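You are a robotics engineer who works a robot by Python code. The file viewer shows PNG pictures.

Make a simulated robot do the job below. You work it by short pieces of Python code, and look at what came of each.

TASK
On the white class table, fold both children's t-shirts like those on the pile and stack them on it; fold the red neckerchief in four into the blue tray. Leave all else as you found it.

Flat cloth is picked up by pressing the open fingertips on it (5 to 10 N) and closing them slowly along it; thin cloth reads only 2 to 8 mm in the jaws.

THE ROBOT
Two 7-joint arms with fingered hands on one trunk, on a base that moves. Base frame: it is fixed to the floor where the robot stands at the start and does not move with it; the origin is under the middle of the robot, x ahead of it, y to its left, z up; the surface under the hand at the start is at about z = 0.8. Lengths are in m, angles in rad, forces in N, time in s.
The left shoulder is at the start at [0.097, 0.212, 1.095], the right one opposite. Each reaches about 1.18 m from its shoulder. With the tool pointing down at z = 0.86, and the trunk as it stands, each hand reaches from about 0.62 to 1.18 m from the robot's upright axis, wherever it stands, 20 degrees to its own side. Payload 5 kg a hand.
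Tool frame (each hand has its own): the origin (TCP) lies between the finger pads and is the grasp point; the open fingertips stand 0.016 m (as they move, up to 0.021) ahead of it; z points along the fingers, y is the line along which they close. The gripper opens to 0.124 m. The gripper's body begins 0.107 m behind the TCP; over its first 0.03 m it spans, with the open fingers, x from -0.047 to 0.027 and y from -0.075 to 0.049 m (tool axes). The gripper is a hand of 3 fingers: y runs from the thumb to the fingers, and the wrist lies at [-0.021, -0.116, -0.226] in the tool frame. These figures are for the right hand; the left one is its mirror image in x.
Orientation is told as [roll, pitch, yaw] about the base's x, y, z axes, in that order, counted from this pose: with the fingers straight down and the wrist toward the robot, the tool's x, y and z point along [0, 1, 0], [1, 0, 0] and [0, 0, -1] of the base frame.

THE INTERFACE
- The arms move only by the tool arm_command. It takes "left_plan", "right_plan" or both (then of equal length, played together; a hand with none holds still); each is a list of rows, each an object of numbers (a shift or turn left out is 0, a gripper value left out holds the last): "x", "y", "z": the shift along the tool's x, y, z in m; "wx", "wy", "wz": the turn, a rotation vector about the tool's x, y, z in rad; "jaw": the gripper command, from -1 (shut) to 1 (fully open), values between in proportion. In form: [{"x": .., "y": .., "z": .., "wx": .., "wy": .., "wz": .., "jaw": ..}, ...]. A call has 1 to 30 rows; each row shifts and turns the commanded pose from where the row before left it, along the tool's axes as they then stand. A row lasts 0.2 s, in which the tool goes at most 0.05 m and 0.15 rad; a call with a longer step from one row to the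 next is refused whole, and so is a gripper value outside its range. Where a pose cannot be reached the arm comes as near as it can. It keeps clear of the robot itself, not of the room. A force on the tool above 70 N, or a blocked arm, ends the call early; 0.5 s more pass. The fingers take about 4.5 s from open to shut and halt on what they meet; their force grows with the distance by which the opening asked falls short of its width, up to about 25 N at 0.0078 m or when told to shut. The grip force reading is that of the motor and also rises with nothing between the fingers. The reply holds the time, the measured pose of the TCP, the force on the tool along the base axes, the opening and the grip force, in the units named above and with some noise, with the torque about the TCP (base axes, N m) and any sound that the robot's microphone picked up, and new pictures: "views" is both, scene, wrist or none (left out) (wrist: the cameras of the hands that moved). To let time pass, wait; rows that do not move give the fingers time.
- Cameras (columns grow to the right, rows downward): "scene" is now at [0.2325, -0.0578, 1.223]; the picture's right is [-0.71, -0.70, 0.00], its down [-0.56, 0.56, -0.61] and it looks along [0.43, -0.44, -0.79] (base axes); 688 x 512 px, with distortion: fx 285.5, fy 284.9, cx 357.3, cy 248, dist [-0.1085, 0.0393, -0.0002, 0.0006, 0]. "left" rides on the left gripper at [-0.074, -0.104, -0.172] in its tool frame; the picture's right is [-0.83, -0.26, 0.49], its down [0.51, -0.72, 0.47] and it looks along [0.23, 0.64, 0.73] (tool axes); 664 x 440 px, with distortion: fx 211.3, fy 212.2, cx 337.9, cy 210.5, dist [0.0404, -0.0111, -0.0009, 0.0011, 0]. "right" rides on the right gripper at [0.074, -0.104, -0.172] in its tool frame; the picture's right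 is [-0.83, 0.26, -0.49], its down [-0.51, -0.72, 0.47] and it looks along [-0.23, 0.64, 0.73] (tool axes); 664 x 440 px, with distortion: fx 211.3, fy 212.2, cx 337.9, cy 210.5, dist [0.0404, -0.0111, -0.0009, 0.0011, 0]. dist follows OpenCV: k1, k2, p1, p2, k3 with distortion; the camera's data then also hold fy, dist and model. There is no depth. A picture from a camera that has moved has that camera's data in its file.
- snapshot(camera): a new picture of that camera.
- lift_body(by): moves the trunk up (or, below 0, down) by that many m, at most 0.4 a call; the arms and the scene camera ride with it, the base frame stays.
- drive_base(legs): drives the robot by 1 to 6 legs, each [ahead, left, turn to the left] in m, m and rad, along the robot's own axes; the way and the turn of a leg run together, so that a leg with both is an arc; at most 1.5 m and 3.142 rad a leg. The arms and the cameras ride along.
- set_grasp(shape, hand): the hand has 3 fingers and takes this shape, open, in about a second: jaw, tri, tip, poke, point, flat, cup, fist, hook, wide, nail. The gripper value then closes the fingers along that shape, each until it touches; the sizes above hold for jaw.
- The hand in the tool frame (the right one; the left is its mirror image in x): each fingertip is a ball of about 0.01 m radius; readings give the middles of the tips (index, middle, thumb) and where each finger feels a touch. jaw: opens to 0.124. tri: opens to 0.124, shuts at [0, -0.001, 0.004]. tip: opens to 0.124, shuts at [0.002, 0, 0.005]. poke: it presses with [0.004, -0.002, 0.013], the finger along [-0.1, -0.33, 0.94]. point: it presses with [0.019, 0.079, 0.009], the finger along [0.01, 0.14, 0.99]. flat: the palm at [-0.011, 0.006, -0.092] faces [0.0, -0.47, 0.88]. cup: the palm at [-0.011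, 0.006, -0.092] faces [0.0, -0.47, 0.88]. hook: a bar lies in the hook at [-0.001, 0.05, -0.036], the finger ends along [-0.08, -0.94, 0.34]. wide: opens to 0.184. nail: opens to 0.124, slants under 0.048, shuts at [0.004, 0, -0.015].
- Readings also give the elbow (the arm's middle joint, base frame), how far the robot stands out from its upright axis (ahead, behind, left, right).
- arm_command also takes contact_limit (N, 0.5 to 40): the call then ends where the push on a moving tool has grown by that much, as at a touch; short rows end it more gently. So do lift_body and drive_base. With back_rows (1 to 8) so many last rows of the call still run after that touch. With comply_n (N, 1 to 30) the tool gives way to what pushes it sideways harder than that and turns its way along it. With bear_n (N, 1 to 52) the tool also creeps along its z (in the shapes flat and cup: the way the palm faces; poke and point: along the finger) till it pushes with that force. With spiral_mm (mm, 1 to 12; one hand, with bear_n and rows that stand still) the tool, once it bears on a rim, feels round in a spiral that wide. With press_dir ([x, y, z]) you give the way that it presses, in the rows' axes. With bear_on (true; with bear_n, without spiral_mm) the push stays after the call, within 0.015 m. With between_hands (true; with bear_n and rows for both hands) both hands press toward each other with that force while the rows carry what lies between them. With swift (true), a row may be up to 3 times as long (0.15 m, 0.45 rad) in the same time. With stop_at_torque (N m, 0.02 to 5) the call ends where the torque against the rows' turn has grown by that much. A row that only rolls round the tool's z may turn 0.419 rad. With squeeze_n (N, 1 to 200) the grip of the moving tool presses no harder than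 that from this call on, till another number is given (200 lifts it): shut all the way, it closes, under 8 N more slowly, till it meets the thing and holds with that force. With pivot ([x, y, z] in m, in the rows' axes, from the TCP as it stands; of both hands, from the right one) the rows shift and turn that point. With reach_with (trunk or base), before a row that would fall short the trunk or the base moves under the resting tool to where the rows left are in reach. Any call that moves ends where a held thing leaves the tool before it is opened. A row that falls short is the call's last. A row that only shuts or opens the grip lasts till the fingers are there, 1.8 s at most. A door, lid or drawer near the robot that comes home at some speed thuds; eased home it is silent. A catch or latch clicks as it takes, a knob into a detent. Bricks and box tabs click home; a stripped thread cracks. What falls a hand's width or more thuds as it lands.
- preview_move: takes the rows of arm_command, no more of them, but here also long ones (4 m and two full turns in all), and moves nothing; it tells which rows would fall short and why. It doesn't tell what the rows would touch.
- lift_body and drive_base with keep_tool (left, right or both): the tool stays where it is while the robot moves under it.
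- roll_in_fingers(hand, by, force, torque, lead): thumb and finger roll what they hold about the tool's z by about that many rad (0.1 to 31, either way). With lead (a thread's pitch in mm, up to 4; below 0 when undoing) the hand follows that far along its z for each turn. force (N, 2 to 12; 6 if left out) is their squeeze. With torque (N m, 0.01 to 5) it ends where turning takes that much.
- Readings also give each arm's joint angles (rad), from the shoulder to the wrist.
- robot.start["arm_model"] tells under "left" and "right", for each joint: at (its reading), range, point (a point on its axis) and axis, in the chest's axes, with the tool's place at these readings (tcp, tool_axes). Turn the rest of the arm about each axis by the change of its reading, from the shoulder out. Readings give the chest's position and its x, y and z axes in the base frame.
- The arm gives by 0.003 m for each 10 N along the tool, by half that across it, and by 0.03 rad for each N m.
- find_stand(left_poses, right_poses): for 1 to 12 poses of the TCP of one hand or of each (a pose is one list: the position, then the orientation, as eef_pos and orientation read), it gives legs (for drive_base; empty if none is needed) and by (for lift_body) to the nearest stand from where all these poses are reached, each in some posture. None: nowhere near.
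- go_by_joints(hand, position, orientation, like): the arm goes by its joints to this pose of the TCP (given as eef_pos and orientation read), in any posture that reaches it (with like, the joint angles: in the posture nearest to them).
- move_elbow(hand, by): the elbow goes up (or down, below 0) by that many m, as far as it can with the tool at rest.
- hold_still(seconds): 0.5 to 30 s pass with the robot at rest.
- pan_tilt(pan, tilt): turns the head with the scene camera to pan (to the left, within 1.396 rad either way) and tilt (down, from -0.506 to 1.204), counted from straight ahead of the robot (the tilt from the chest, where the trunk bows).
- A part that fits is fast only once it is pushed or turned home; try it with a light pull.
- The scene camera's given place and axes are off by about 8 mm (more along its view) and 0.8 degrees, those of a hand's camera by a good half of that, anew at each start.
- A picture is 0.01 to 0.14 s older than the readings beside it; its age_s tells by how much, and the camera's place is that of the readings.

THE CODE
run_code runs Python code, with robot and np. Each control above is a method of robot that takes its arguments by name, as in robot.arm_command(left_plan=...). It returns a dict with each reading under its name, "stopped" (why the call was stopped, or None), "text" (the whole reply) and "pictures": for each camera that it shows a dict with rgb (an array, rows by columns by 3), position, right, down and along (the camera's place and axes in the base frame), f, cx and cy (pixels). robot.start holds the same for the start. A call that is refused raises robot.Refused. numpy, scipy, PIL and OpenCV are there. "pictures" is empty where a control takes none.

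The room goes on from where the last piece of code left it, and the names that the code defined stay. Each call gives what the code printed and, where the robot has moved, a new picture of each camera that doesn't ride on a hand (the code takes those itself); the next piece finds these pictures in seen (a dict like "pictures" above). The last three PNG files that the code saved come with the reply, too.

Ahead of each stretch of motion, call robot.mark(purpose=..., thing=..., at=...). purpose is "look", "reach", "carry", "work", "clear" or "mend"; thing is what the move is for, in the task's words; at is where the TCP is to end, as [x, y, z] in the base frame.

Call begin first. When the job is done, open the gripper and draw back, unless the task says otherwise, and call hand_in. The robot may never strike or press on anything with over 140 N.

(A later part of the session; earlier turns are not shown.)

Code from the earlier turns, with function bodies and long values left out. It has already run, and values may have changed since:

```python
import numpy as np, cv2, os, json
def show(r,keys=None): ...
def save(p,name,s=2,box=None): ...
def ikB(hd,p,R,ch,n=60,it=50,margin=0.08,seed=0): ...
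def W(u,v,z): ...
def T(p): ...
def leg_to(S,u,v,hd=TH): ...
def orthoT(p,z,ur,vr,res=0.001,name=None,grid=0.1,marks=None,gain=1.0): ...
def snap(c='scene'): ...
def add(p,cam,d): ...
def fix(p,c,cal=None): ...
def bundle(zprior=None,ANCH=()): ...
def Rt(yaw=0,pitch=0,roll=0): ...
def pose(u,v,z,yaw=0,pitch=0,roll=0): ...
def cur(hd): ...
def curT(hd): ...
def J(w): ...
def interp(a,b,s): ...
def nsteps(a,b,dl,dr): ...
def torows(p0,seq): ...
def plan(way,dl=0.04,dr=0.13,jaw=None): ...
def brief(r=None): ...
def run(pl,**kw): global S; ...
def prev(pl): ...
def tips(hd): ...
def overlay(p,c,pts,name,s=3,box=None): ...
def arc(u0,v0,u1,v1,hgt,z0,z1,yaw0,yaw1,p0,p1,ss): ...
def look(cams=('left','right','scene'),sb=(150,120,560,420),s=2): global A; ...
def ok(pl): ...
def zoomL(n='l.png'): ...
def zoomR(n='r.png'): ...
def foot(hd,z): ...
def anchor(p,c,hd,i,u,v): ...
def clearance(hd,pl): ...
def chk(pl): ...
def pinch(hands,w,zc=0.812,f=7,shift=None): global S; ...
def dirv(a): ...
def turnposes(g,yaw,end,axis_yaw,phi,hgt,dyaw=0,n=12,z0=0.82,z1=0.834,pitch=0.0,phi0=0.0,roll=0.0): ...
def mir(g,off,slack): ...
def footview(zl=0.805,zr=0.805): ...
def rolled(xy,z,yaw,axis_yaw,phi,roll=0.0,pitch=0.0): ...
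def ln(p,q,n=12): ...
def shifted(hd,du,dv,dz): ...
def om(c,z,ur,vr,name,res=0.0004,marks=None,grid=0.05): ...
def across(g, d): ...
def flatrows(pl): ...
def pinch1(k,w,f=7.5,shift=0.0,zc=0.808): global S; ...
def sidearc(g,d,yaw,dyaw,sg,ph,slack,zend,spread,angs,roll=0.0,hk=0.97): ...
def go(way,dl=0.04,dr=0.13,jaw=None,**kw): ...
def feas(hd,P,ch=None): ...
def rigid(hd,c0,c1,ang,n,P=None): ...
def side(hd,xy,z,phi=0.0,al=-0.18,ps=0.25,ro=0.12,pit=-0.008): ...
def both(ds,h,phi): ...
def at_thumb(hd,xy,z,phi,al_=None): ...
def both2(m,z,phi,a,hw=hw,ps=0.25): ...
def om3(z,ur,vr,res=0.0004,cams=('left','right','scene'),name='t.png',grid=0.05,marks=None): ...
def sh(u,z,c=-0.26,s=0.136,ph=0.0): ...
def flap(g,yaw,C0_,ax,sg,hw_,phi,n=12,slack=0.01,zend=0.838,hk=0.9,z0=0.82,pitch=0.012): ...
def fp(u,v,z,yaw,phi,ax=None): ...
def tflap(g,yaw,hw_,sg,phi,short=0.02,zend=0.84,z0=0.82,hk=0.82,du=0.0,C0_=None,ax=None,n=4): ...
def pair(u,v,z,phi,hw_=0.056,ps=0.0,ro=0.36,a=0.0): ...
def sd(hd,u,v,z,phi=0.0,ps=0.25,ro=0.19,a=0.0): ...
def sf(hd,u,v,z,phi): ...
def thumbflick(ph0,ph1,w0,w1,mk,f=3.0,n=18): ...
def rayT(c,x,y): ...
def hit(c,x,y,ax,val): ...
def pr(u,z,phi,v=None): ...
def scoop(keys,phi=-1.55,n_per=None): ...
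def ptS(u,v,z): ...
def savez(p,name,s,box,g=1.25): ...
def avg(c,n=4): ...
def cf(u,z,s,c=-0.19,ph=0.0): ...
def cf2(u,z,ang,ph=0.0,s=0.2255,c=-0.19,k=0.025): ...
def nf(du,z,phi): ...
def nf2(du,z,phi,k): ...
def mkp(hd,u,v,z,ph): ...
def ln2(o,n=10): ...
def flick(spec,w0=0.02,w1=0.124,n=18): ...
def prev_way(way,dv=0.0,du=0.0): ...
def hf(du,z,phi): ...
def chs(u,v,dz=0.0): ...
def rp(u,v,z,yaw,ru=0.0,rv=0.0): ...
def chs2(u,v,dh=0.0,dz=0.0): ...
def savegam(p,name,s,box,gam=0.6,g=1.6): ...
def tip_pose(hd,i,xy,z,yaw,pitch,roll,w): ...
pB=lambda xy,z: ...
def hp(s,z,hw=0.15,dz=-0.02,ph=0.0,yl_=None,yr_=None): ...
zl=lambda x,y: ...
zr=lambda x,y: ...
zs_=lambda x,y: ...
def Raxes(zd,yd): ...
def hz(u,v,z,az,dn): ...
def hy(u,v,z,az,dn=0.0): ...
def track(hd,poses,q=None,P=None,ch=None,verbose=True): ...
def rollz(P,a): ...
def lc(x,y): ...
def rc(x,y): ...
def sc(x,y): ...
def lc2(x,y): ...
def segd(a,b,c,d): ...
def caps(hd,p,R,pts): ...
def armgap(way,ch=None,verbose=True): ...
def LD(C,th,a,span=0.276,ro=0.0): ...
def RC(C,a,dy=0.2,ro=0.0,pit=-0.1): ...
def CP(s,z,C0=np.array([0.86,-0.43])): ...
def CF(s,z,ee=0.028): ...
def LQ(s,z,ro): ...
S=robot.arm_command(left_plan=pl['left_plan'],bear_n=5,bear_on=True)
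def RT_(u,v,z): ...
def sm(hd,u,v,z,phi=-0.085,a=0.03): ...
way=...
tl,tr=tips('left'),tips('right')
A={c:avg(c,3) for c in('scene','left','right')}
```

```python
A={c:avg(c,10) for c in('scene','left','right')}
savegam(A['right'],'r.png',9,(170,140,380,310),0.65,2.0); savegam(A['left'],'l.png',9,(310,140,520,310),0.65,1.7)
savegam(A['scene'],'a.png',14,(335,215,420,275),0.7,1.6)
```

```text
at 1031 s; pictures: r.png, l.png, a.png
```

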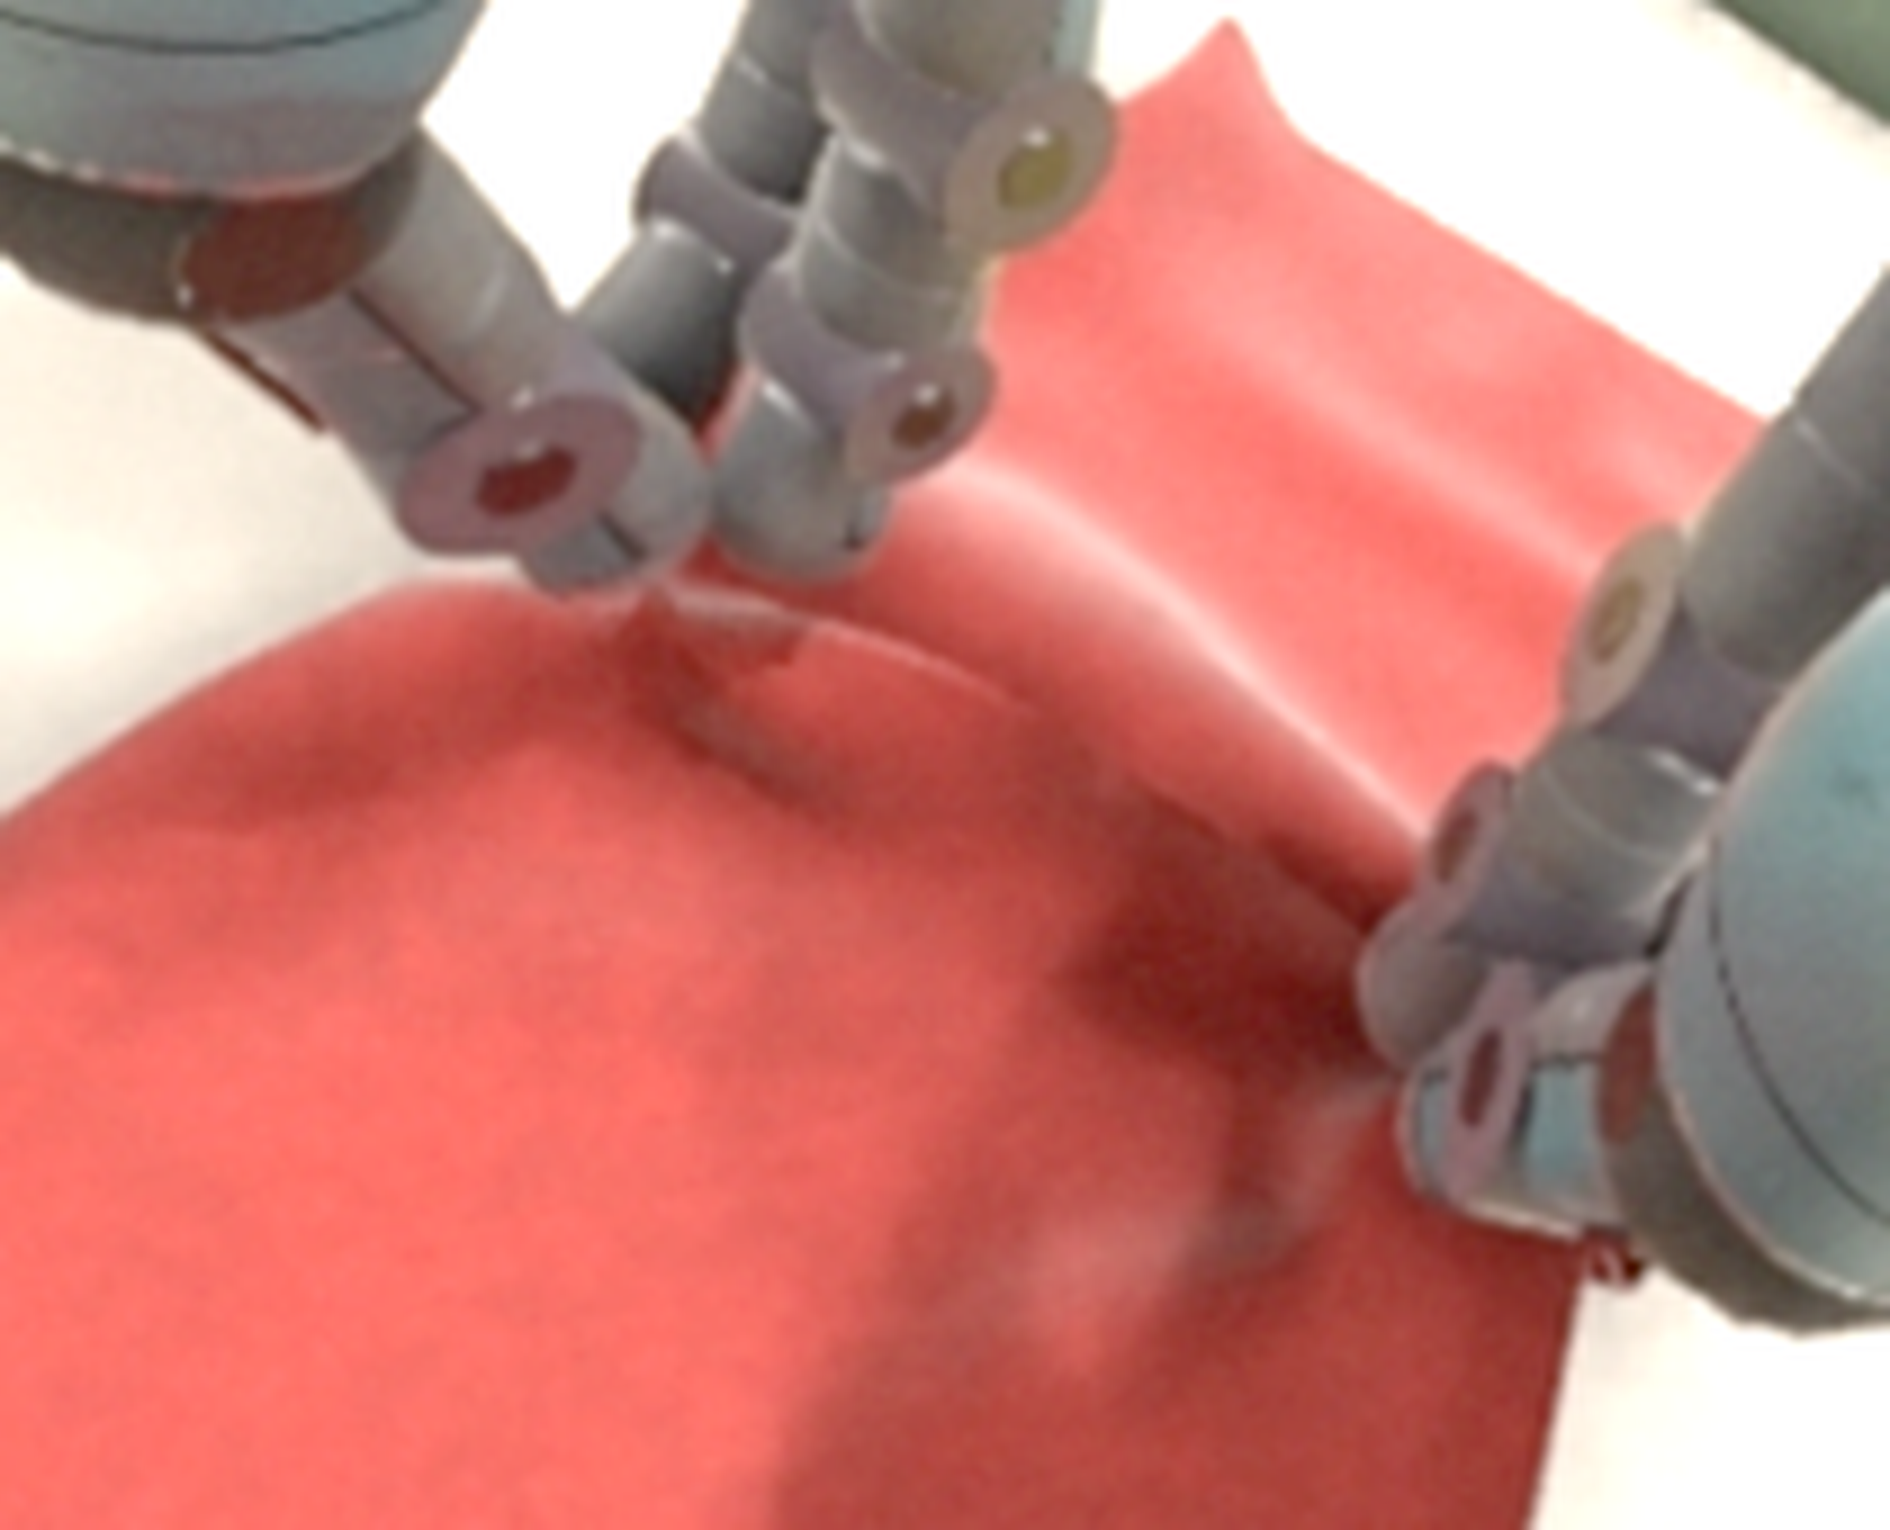

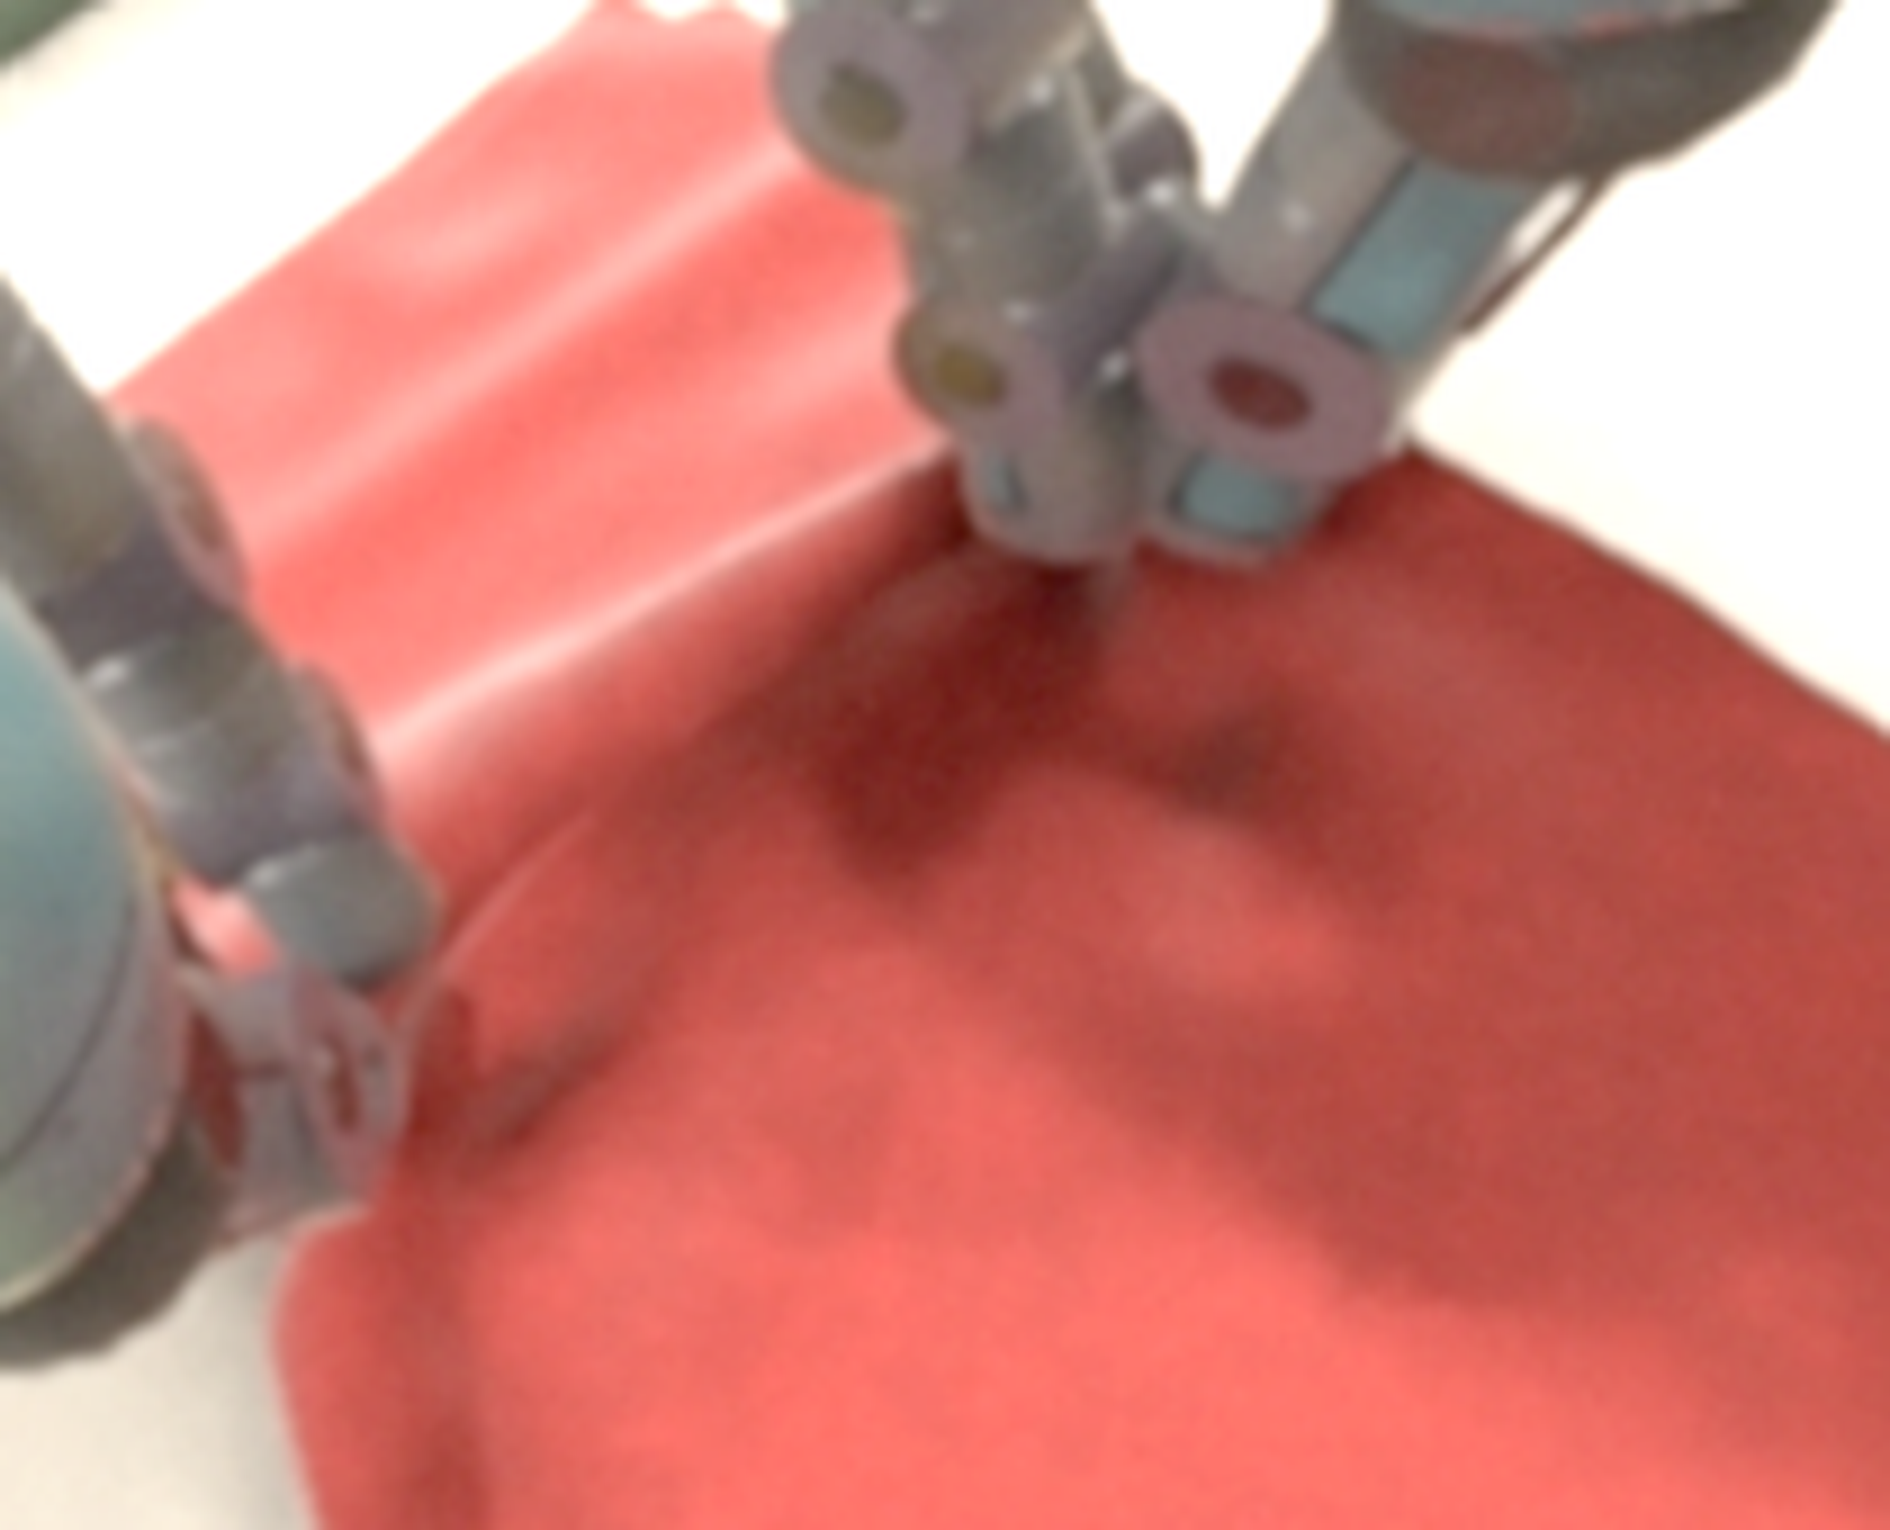

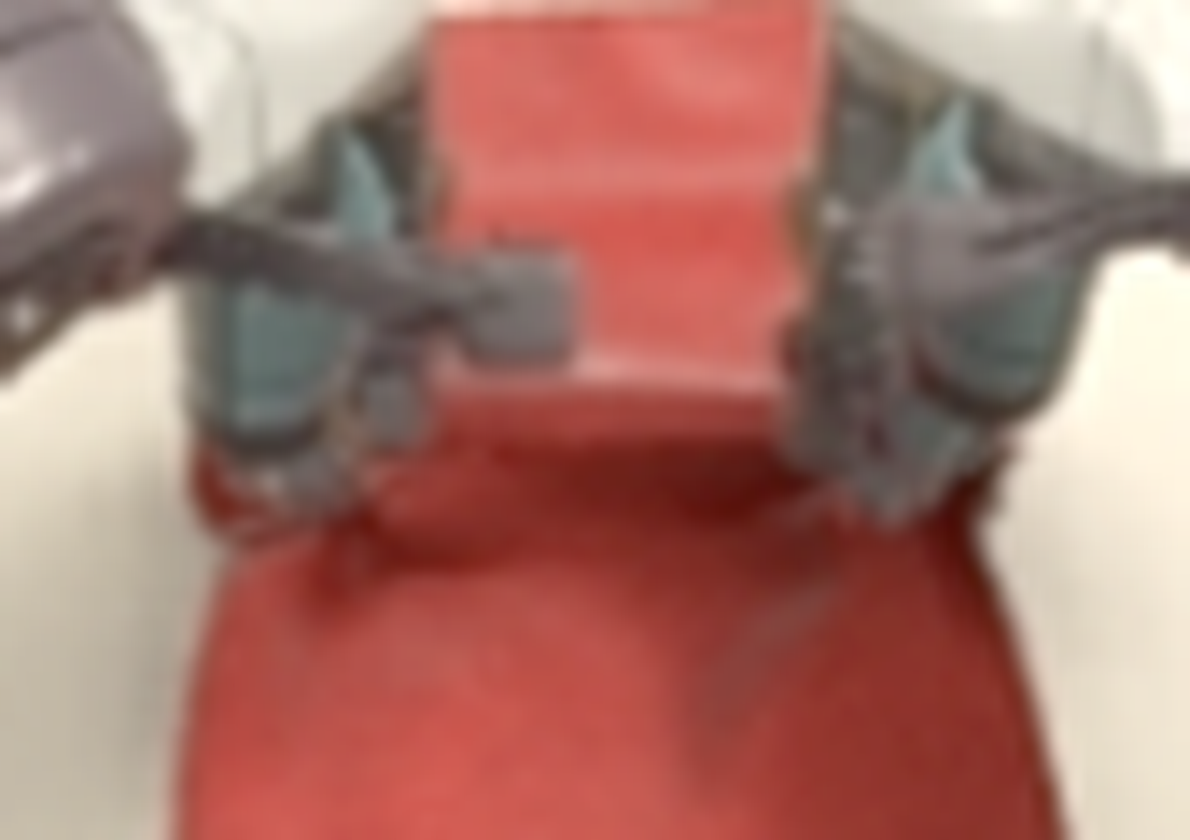

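```python
go({'left':[shifted('left',0,0,0.04)],'right':[shifted('right',0,0,0.04)]},dl=0.01)
show(S,['left_fingertips','right_fingertips'])
A={c:avg(c,4) for c in('scene','left','right')}
save(A['left'],'l.png',2); save(A['right'],'r.png',2); savegam(A['scene'],'a.png',7,(310,190,450,325),0.7,1.4)
```

```text
reach True {'left': (0.113, 'elbow', 'table', 0), 'right': (0.117, 'elbow', 'pile', 0)}
t 1031.9 stopped None
  left [ 0.734  -0.1084  0.8862 -0.17   -0.085  -0.129 ] F [0.8, -0.1, -0.5] w 0.0 g 7.3 elb [0.34 0.3  0.99]
  right [ 0.7413 -0.2211  0.8914  0.229  -0.063   0.14  ] F [0.7, 0.5, 0.0] w 0.0 g 25.3 elb [ 0.36 -0.65  1.11]
left_fingertips [[-0.0115, 0.0018, 0.0043], [0.016, 0.0013, 0.0031], [0.0013, -0.0067, 0.0001]]
right_fingertips [[0.0098, 0.0006, 0.0038], [-0.0151, 0.0042, 0.004], [-0.0006, -0.009, 0.0039]]
at 1032 s; pictures: scene, l.png, r.png, a.png
```

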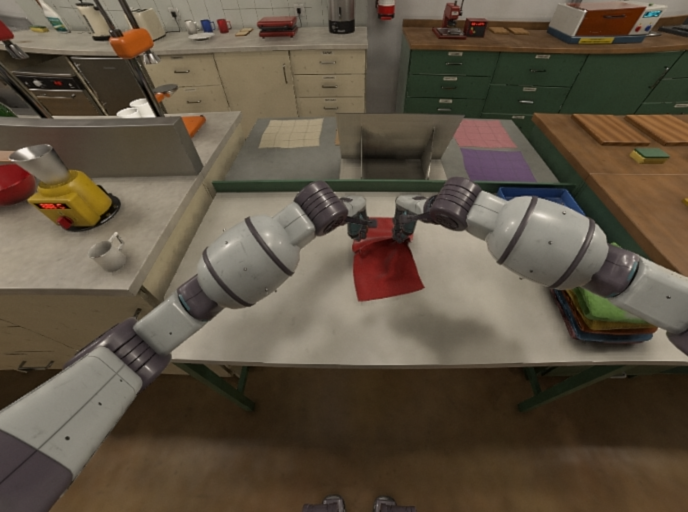

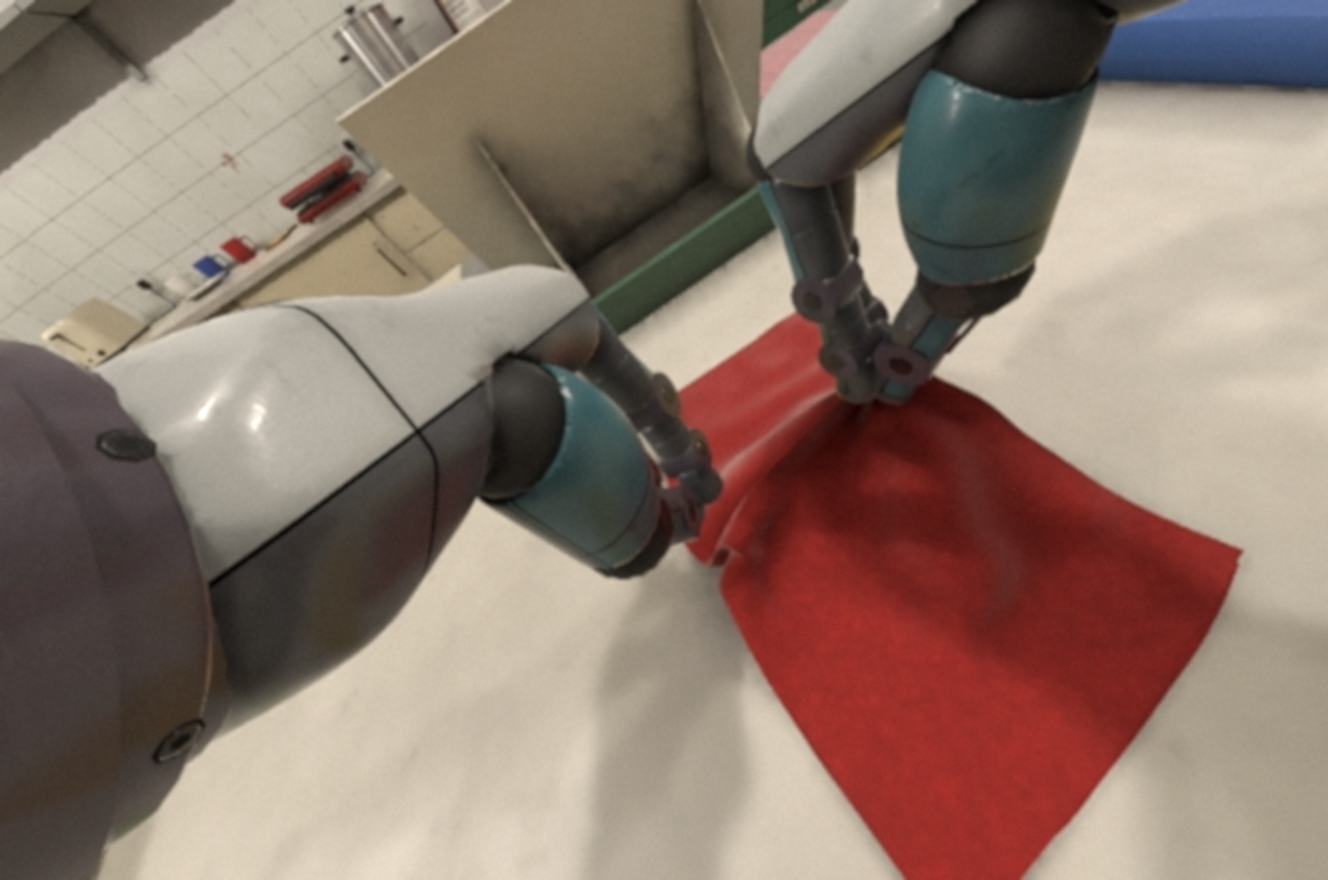

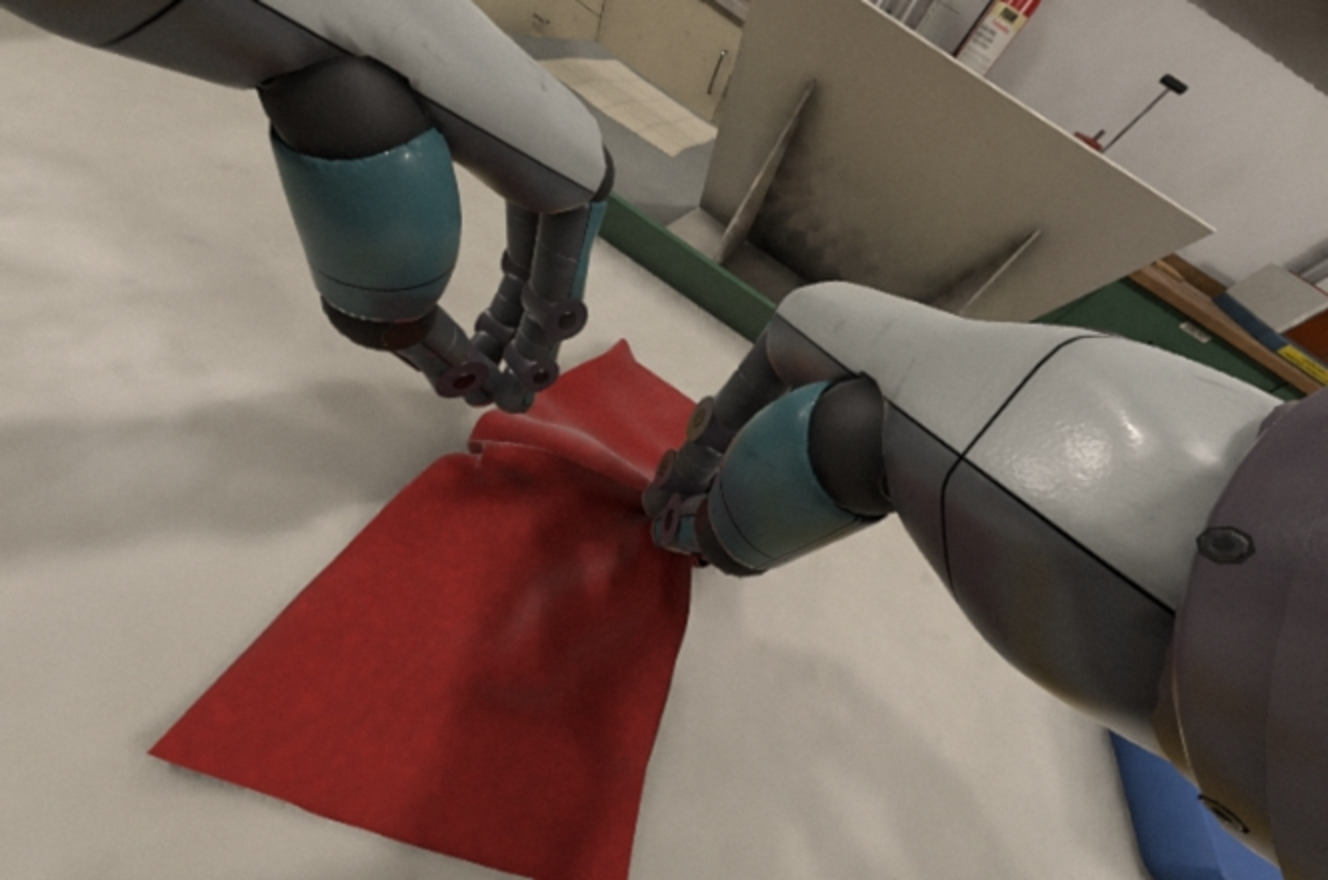

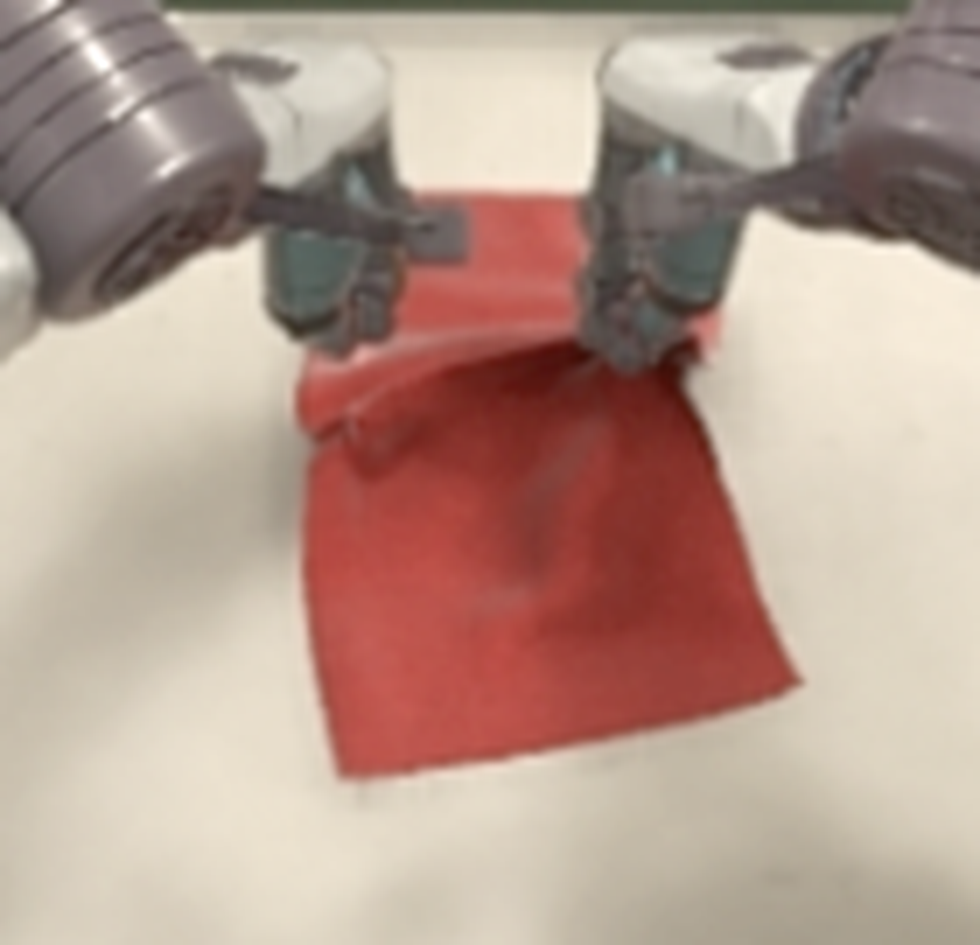

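```python
A={c:avg(c,8) for c in('scene','left','right')}
om3(0.806,(0.52,0.98),(-0.36,-0.02),0.00055,cams=('scene','left','right'),marks=[curT('right')[:2]])
savegam(A['right'],'r.png',9,(190,150,380,310),0.65,2.0); savegam(A['left'],'l.png',7,(320,140,600,330),0.65,1.7)
```

```text
at 1032 s; pictures: t.png, r.png, l.png
```

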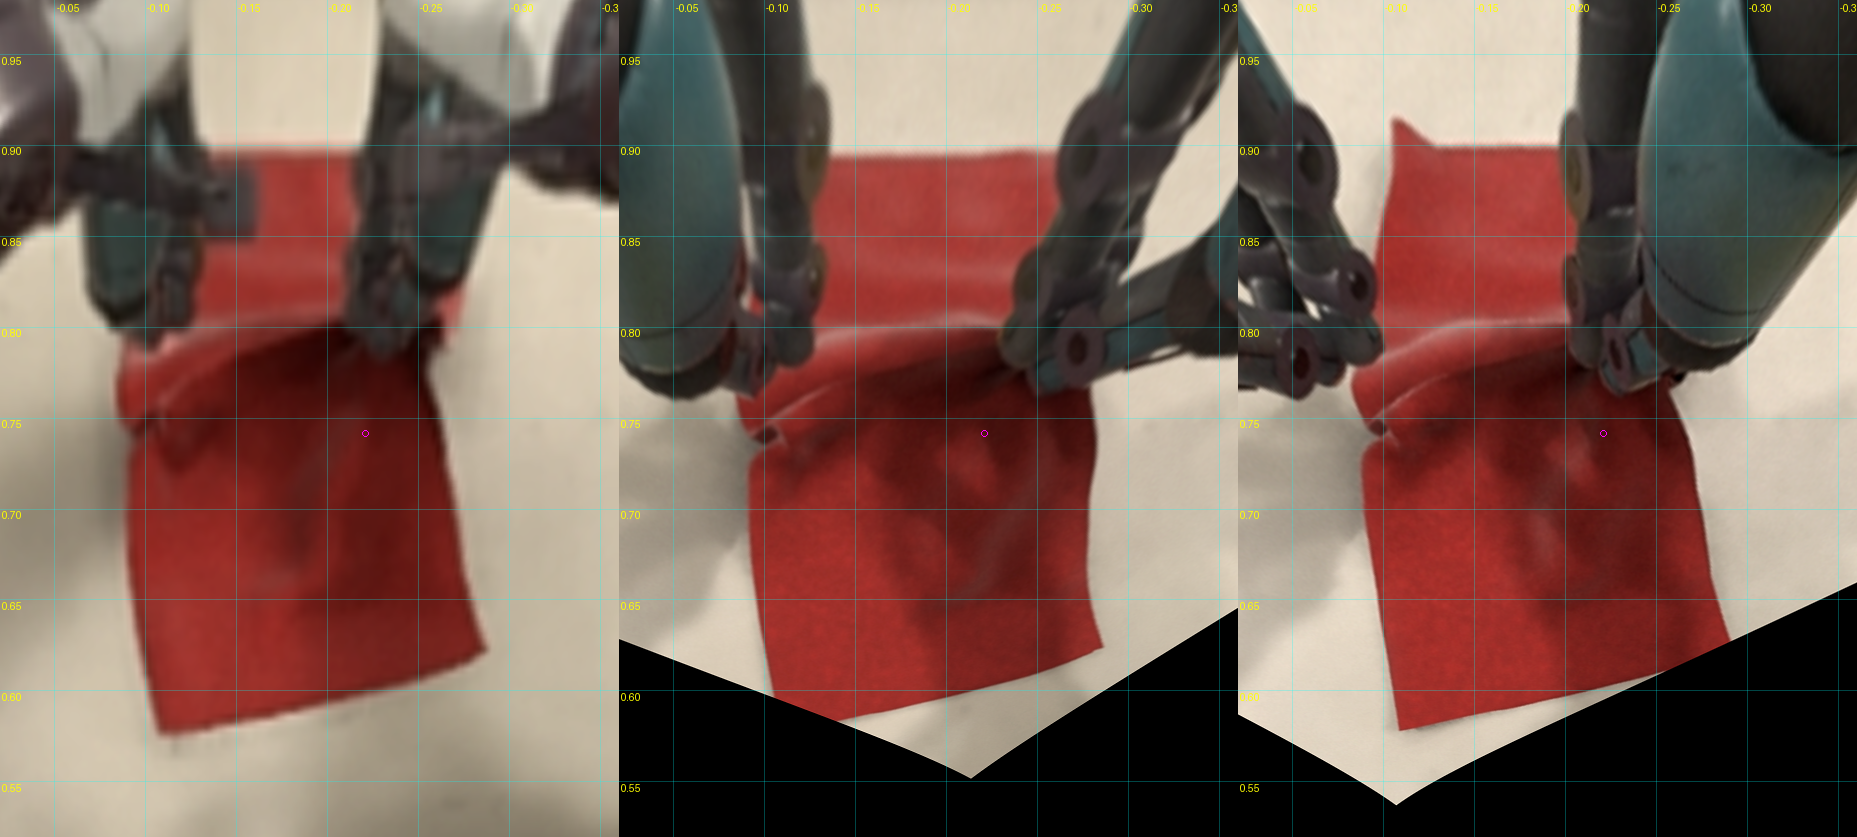

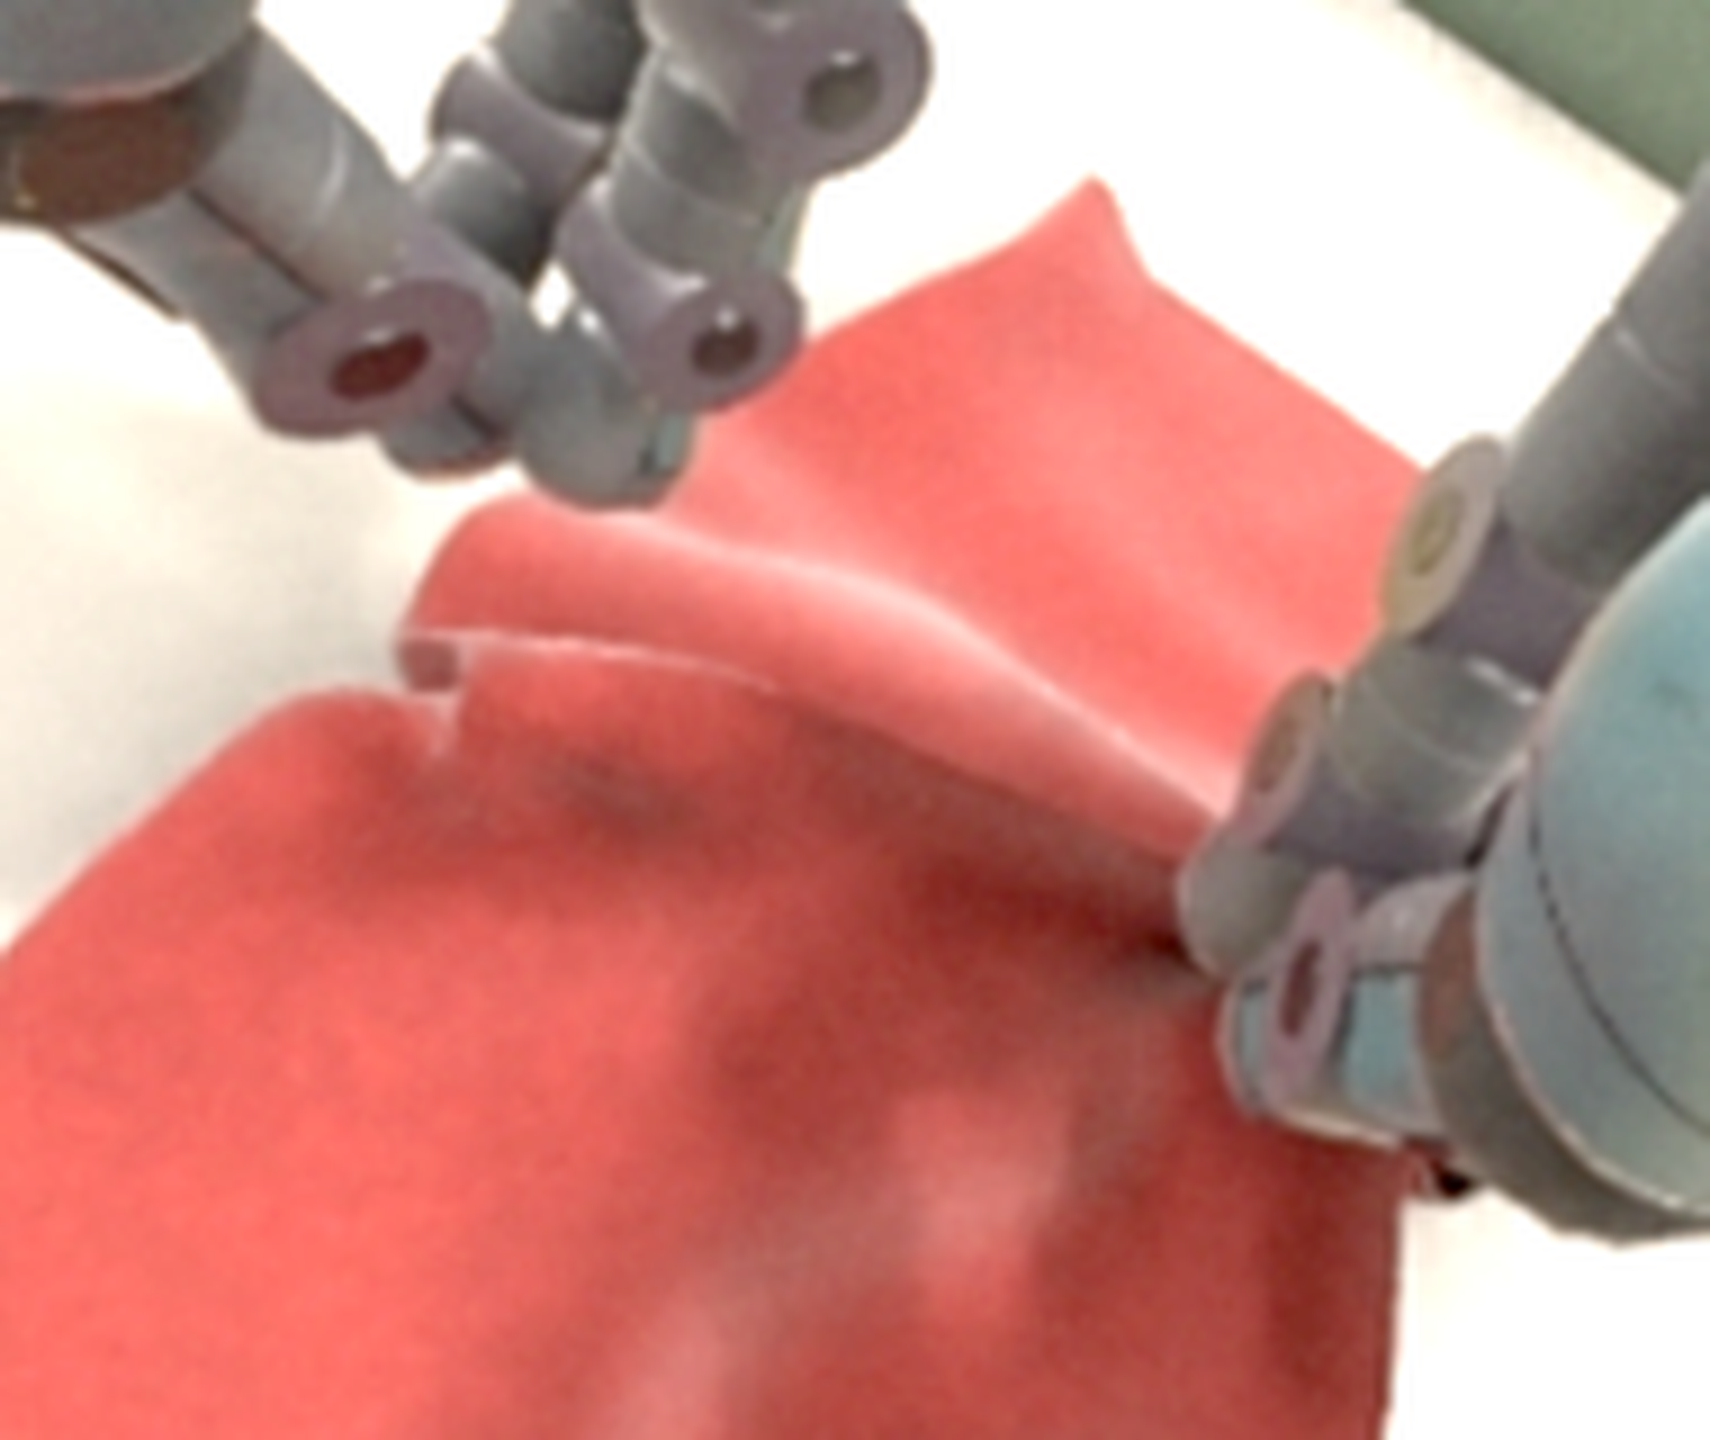

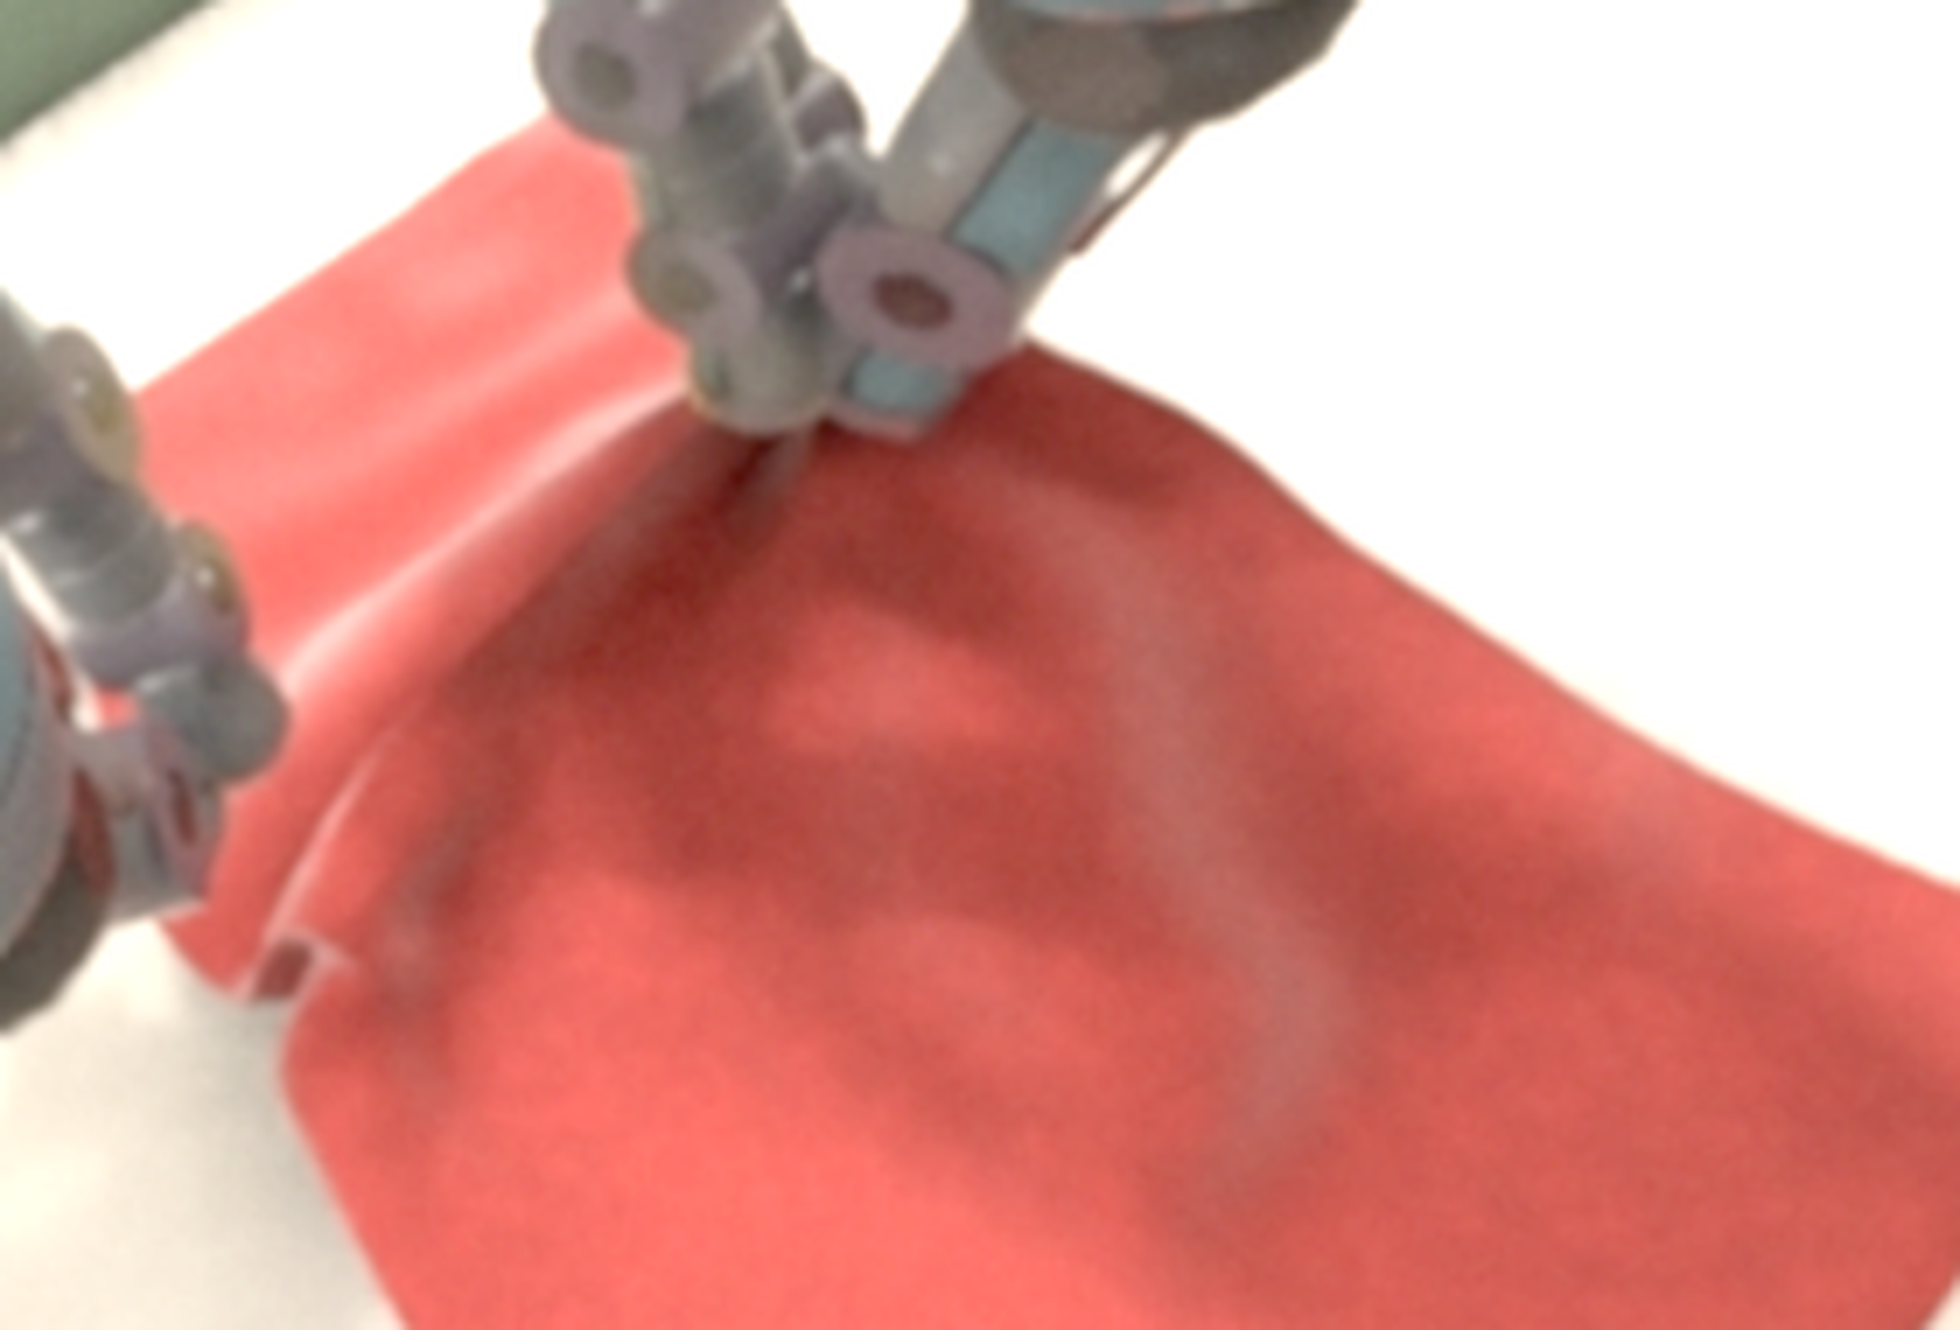

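```python
robot.mark(purpose='mend',thing='red neckerchief',at=list(map(float,W(0.742,-0.225,0.85))))
way={'left':[sm('left',0.742,-0.113,0.872,-0.05),sm('left',0.745,-0.116,0.862,-0.04)],'right':[sm('right',0.74,-0.222,0.85,-0.06),sm('right',0.738,-0.226,0.826,-0.05)]}
go(way,dl=0.012,jaw={'left':J(0.055)})
S=robot.arm_command(right_plan=[{'jaw':J(0.055)}]); brief()
go({'right':[sm('right',0.742,-0.228,0.862,-0.04)]},dl=0.012)
tl,tr=tips('left'),tips('right'); print(tl,tr); show(S,['left_moment','right_moment'])
A={c:avg(c,6) for c in('scene','left','right')}
om3(0.807,(0.52,0.98),(-0.36,-0.02),0.00055,cams=('scene','left','right'),marks=[t[:2] for t in np.vstack([tl,tr])])
savegam(A['right'],'r.png',4,(0,110,400,440),0.75,1.7); savegam(A['left'],'l.png',4,(264,110,664,440),0.75,1.5)
```

```text
reach True {'left': (0.114, 'elbow', 'table', 6), 'right': (0.102, 'palm', 'table', 6)}
t 1034.9 stopped None
  left [ 0.7466 -0.116   0.8627 -0.168  -0.04   -0.145 ] F [0.5, -0.3, -0.1] w 0.054 g 0.1 elb [0.35 0.28 0.98]
  right [ 0.7381 -0.226   0.8271  0.235  -0.047   0.145 ] F [0.7, 0.3, 3.7] w 0.0 g 25.4 elb [ 0.34 -0.64  1.09]
t 1036.1 stopped None
  left [ 0.7469 -0.1161  0.8627 -0.168  -0.04   -0.145 ] F [0.4, -0.4, -0.2] w 0.054 g 0.0 elb [0.35 0.28 0.98]
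  right [ 0.7382 -0.226   0.8261  0.237  -0.045   0.143 ] F [0.4, 0.3, 0.1] w 0.054 g 0.1 elb [ 0.34 -0.64  1.09]
reach True {'right': (0.111, 'palm', 'table', 0)}
t 1037.4 stopped None
  left [ 0.7467 -0.1161  0.8625 -0.168  -0.038  -0.145 ] F [0.5, -0.4, -0.3] w 0.054 g 0.2 elb [0.35 0.28 0.98]
  right [ 0.7417 -0.2272  0.8623  0.229  -0.042   0.145 ] F [0.8, 0.3, 0.2] w 0.0543 g 0.1 elb [ 0.35 -0.65  1.1 ]
[[ 0.7819 -0.1313  0.8597]
 [ 0.7868 -0.1073  0.8565]
 [ 0.7092 -0.1103  0.8572]] [[ 0.7757 -0.2093  0.8596]
 [ 0.7818 -0.2335  0.8562]
 [ 0.704  -0.2344  0.8568]]
left_moment [0.03, 0.05, -0.04]
right_moment [-0.02, 0.14, 0.0]
at 1037 s; pictures: scene, t.png, r.png, l.png
```

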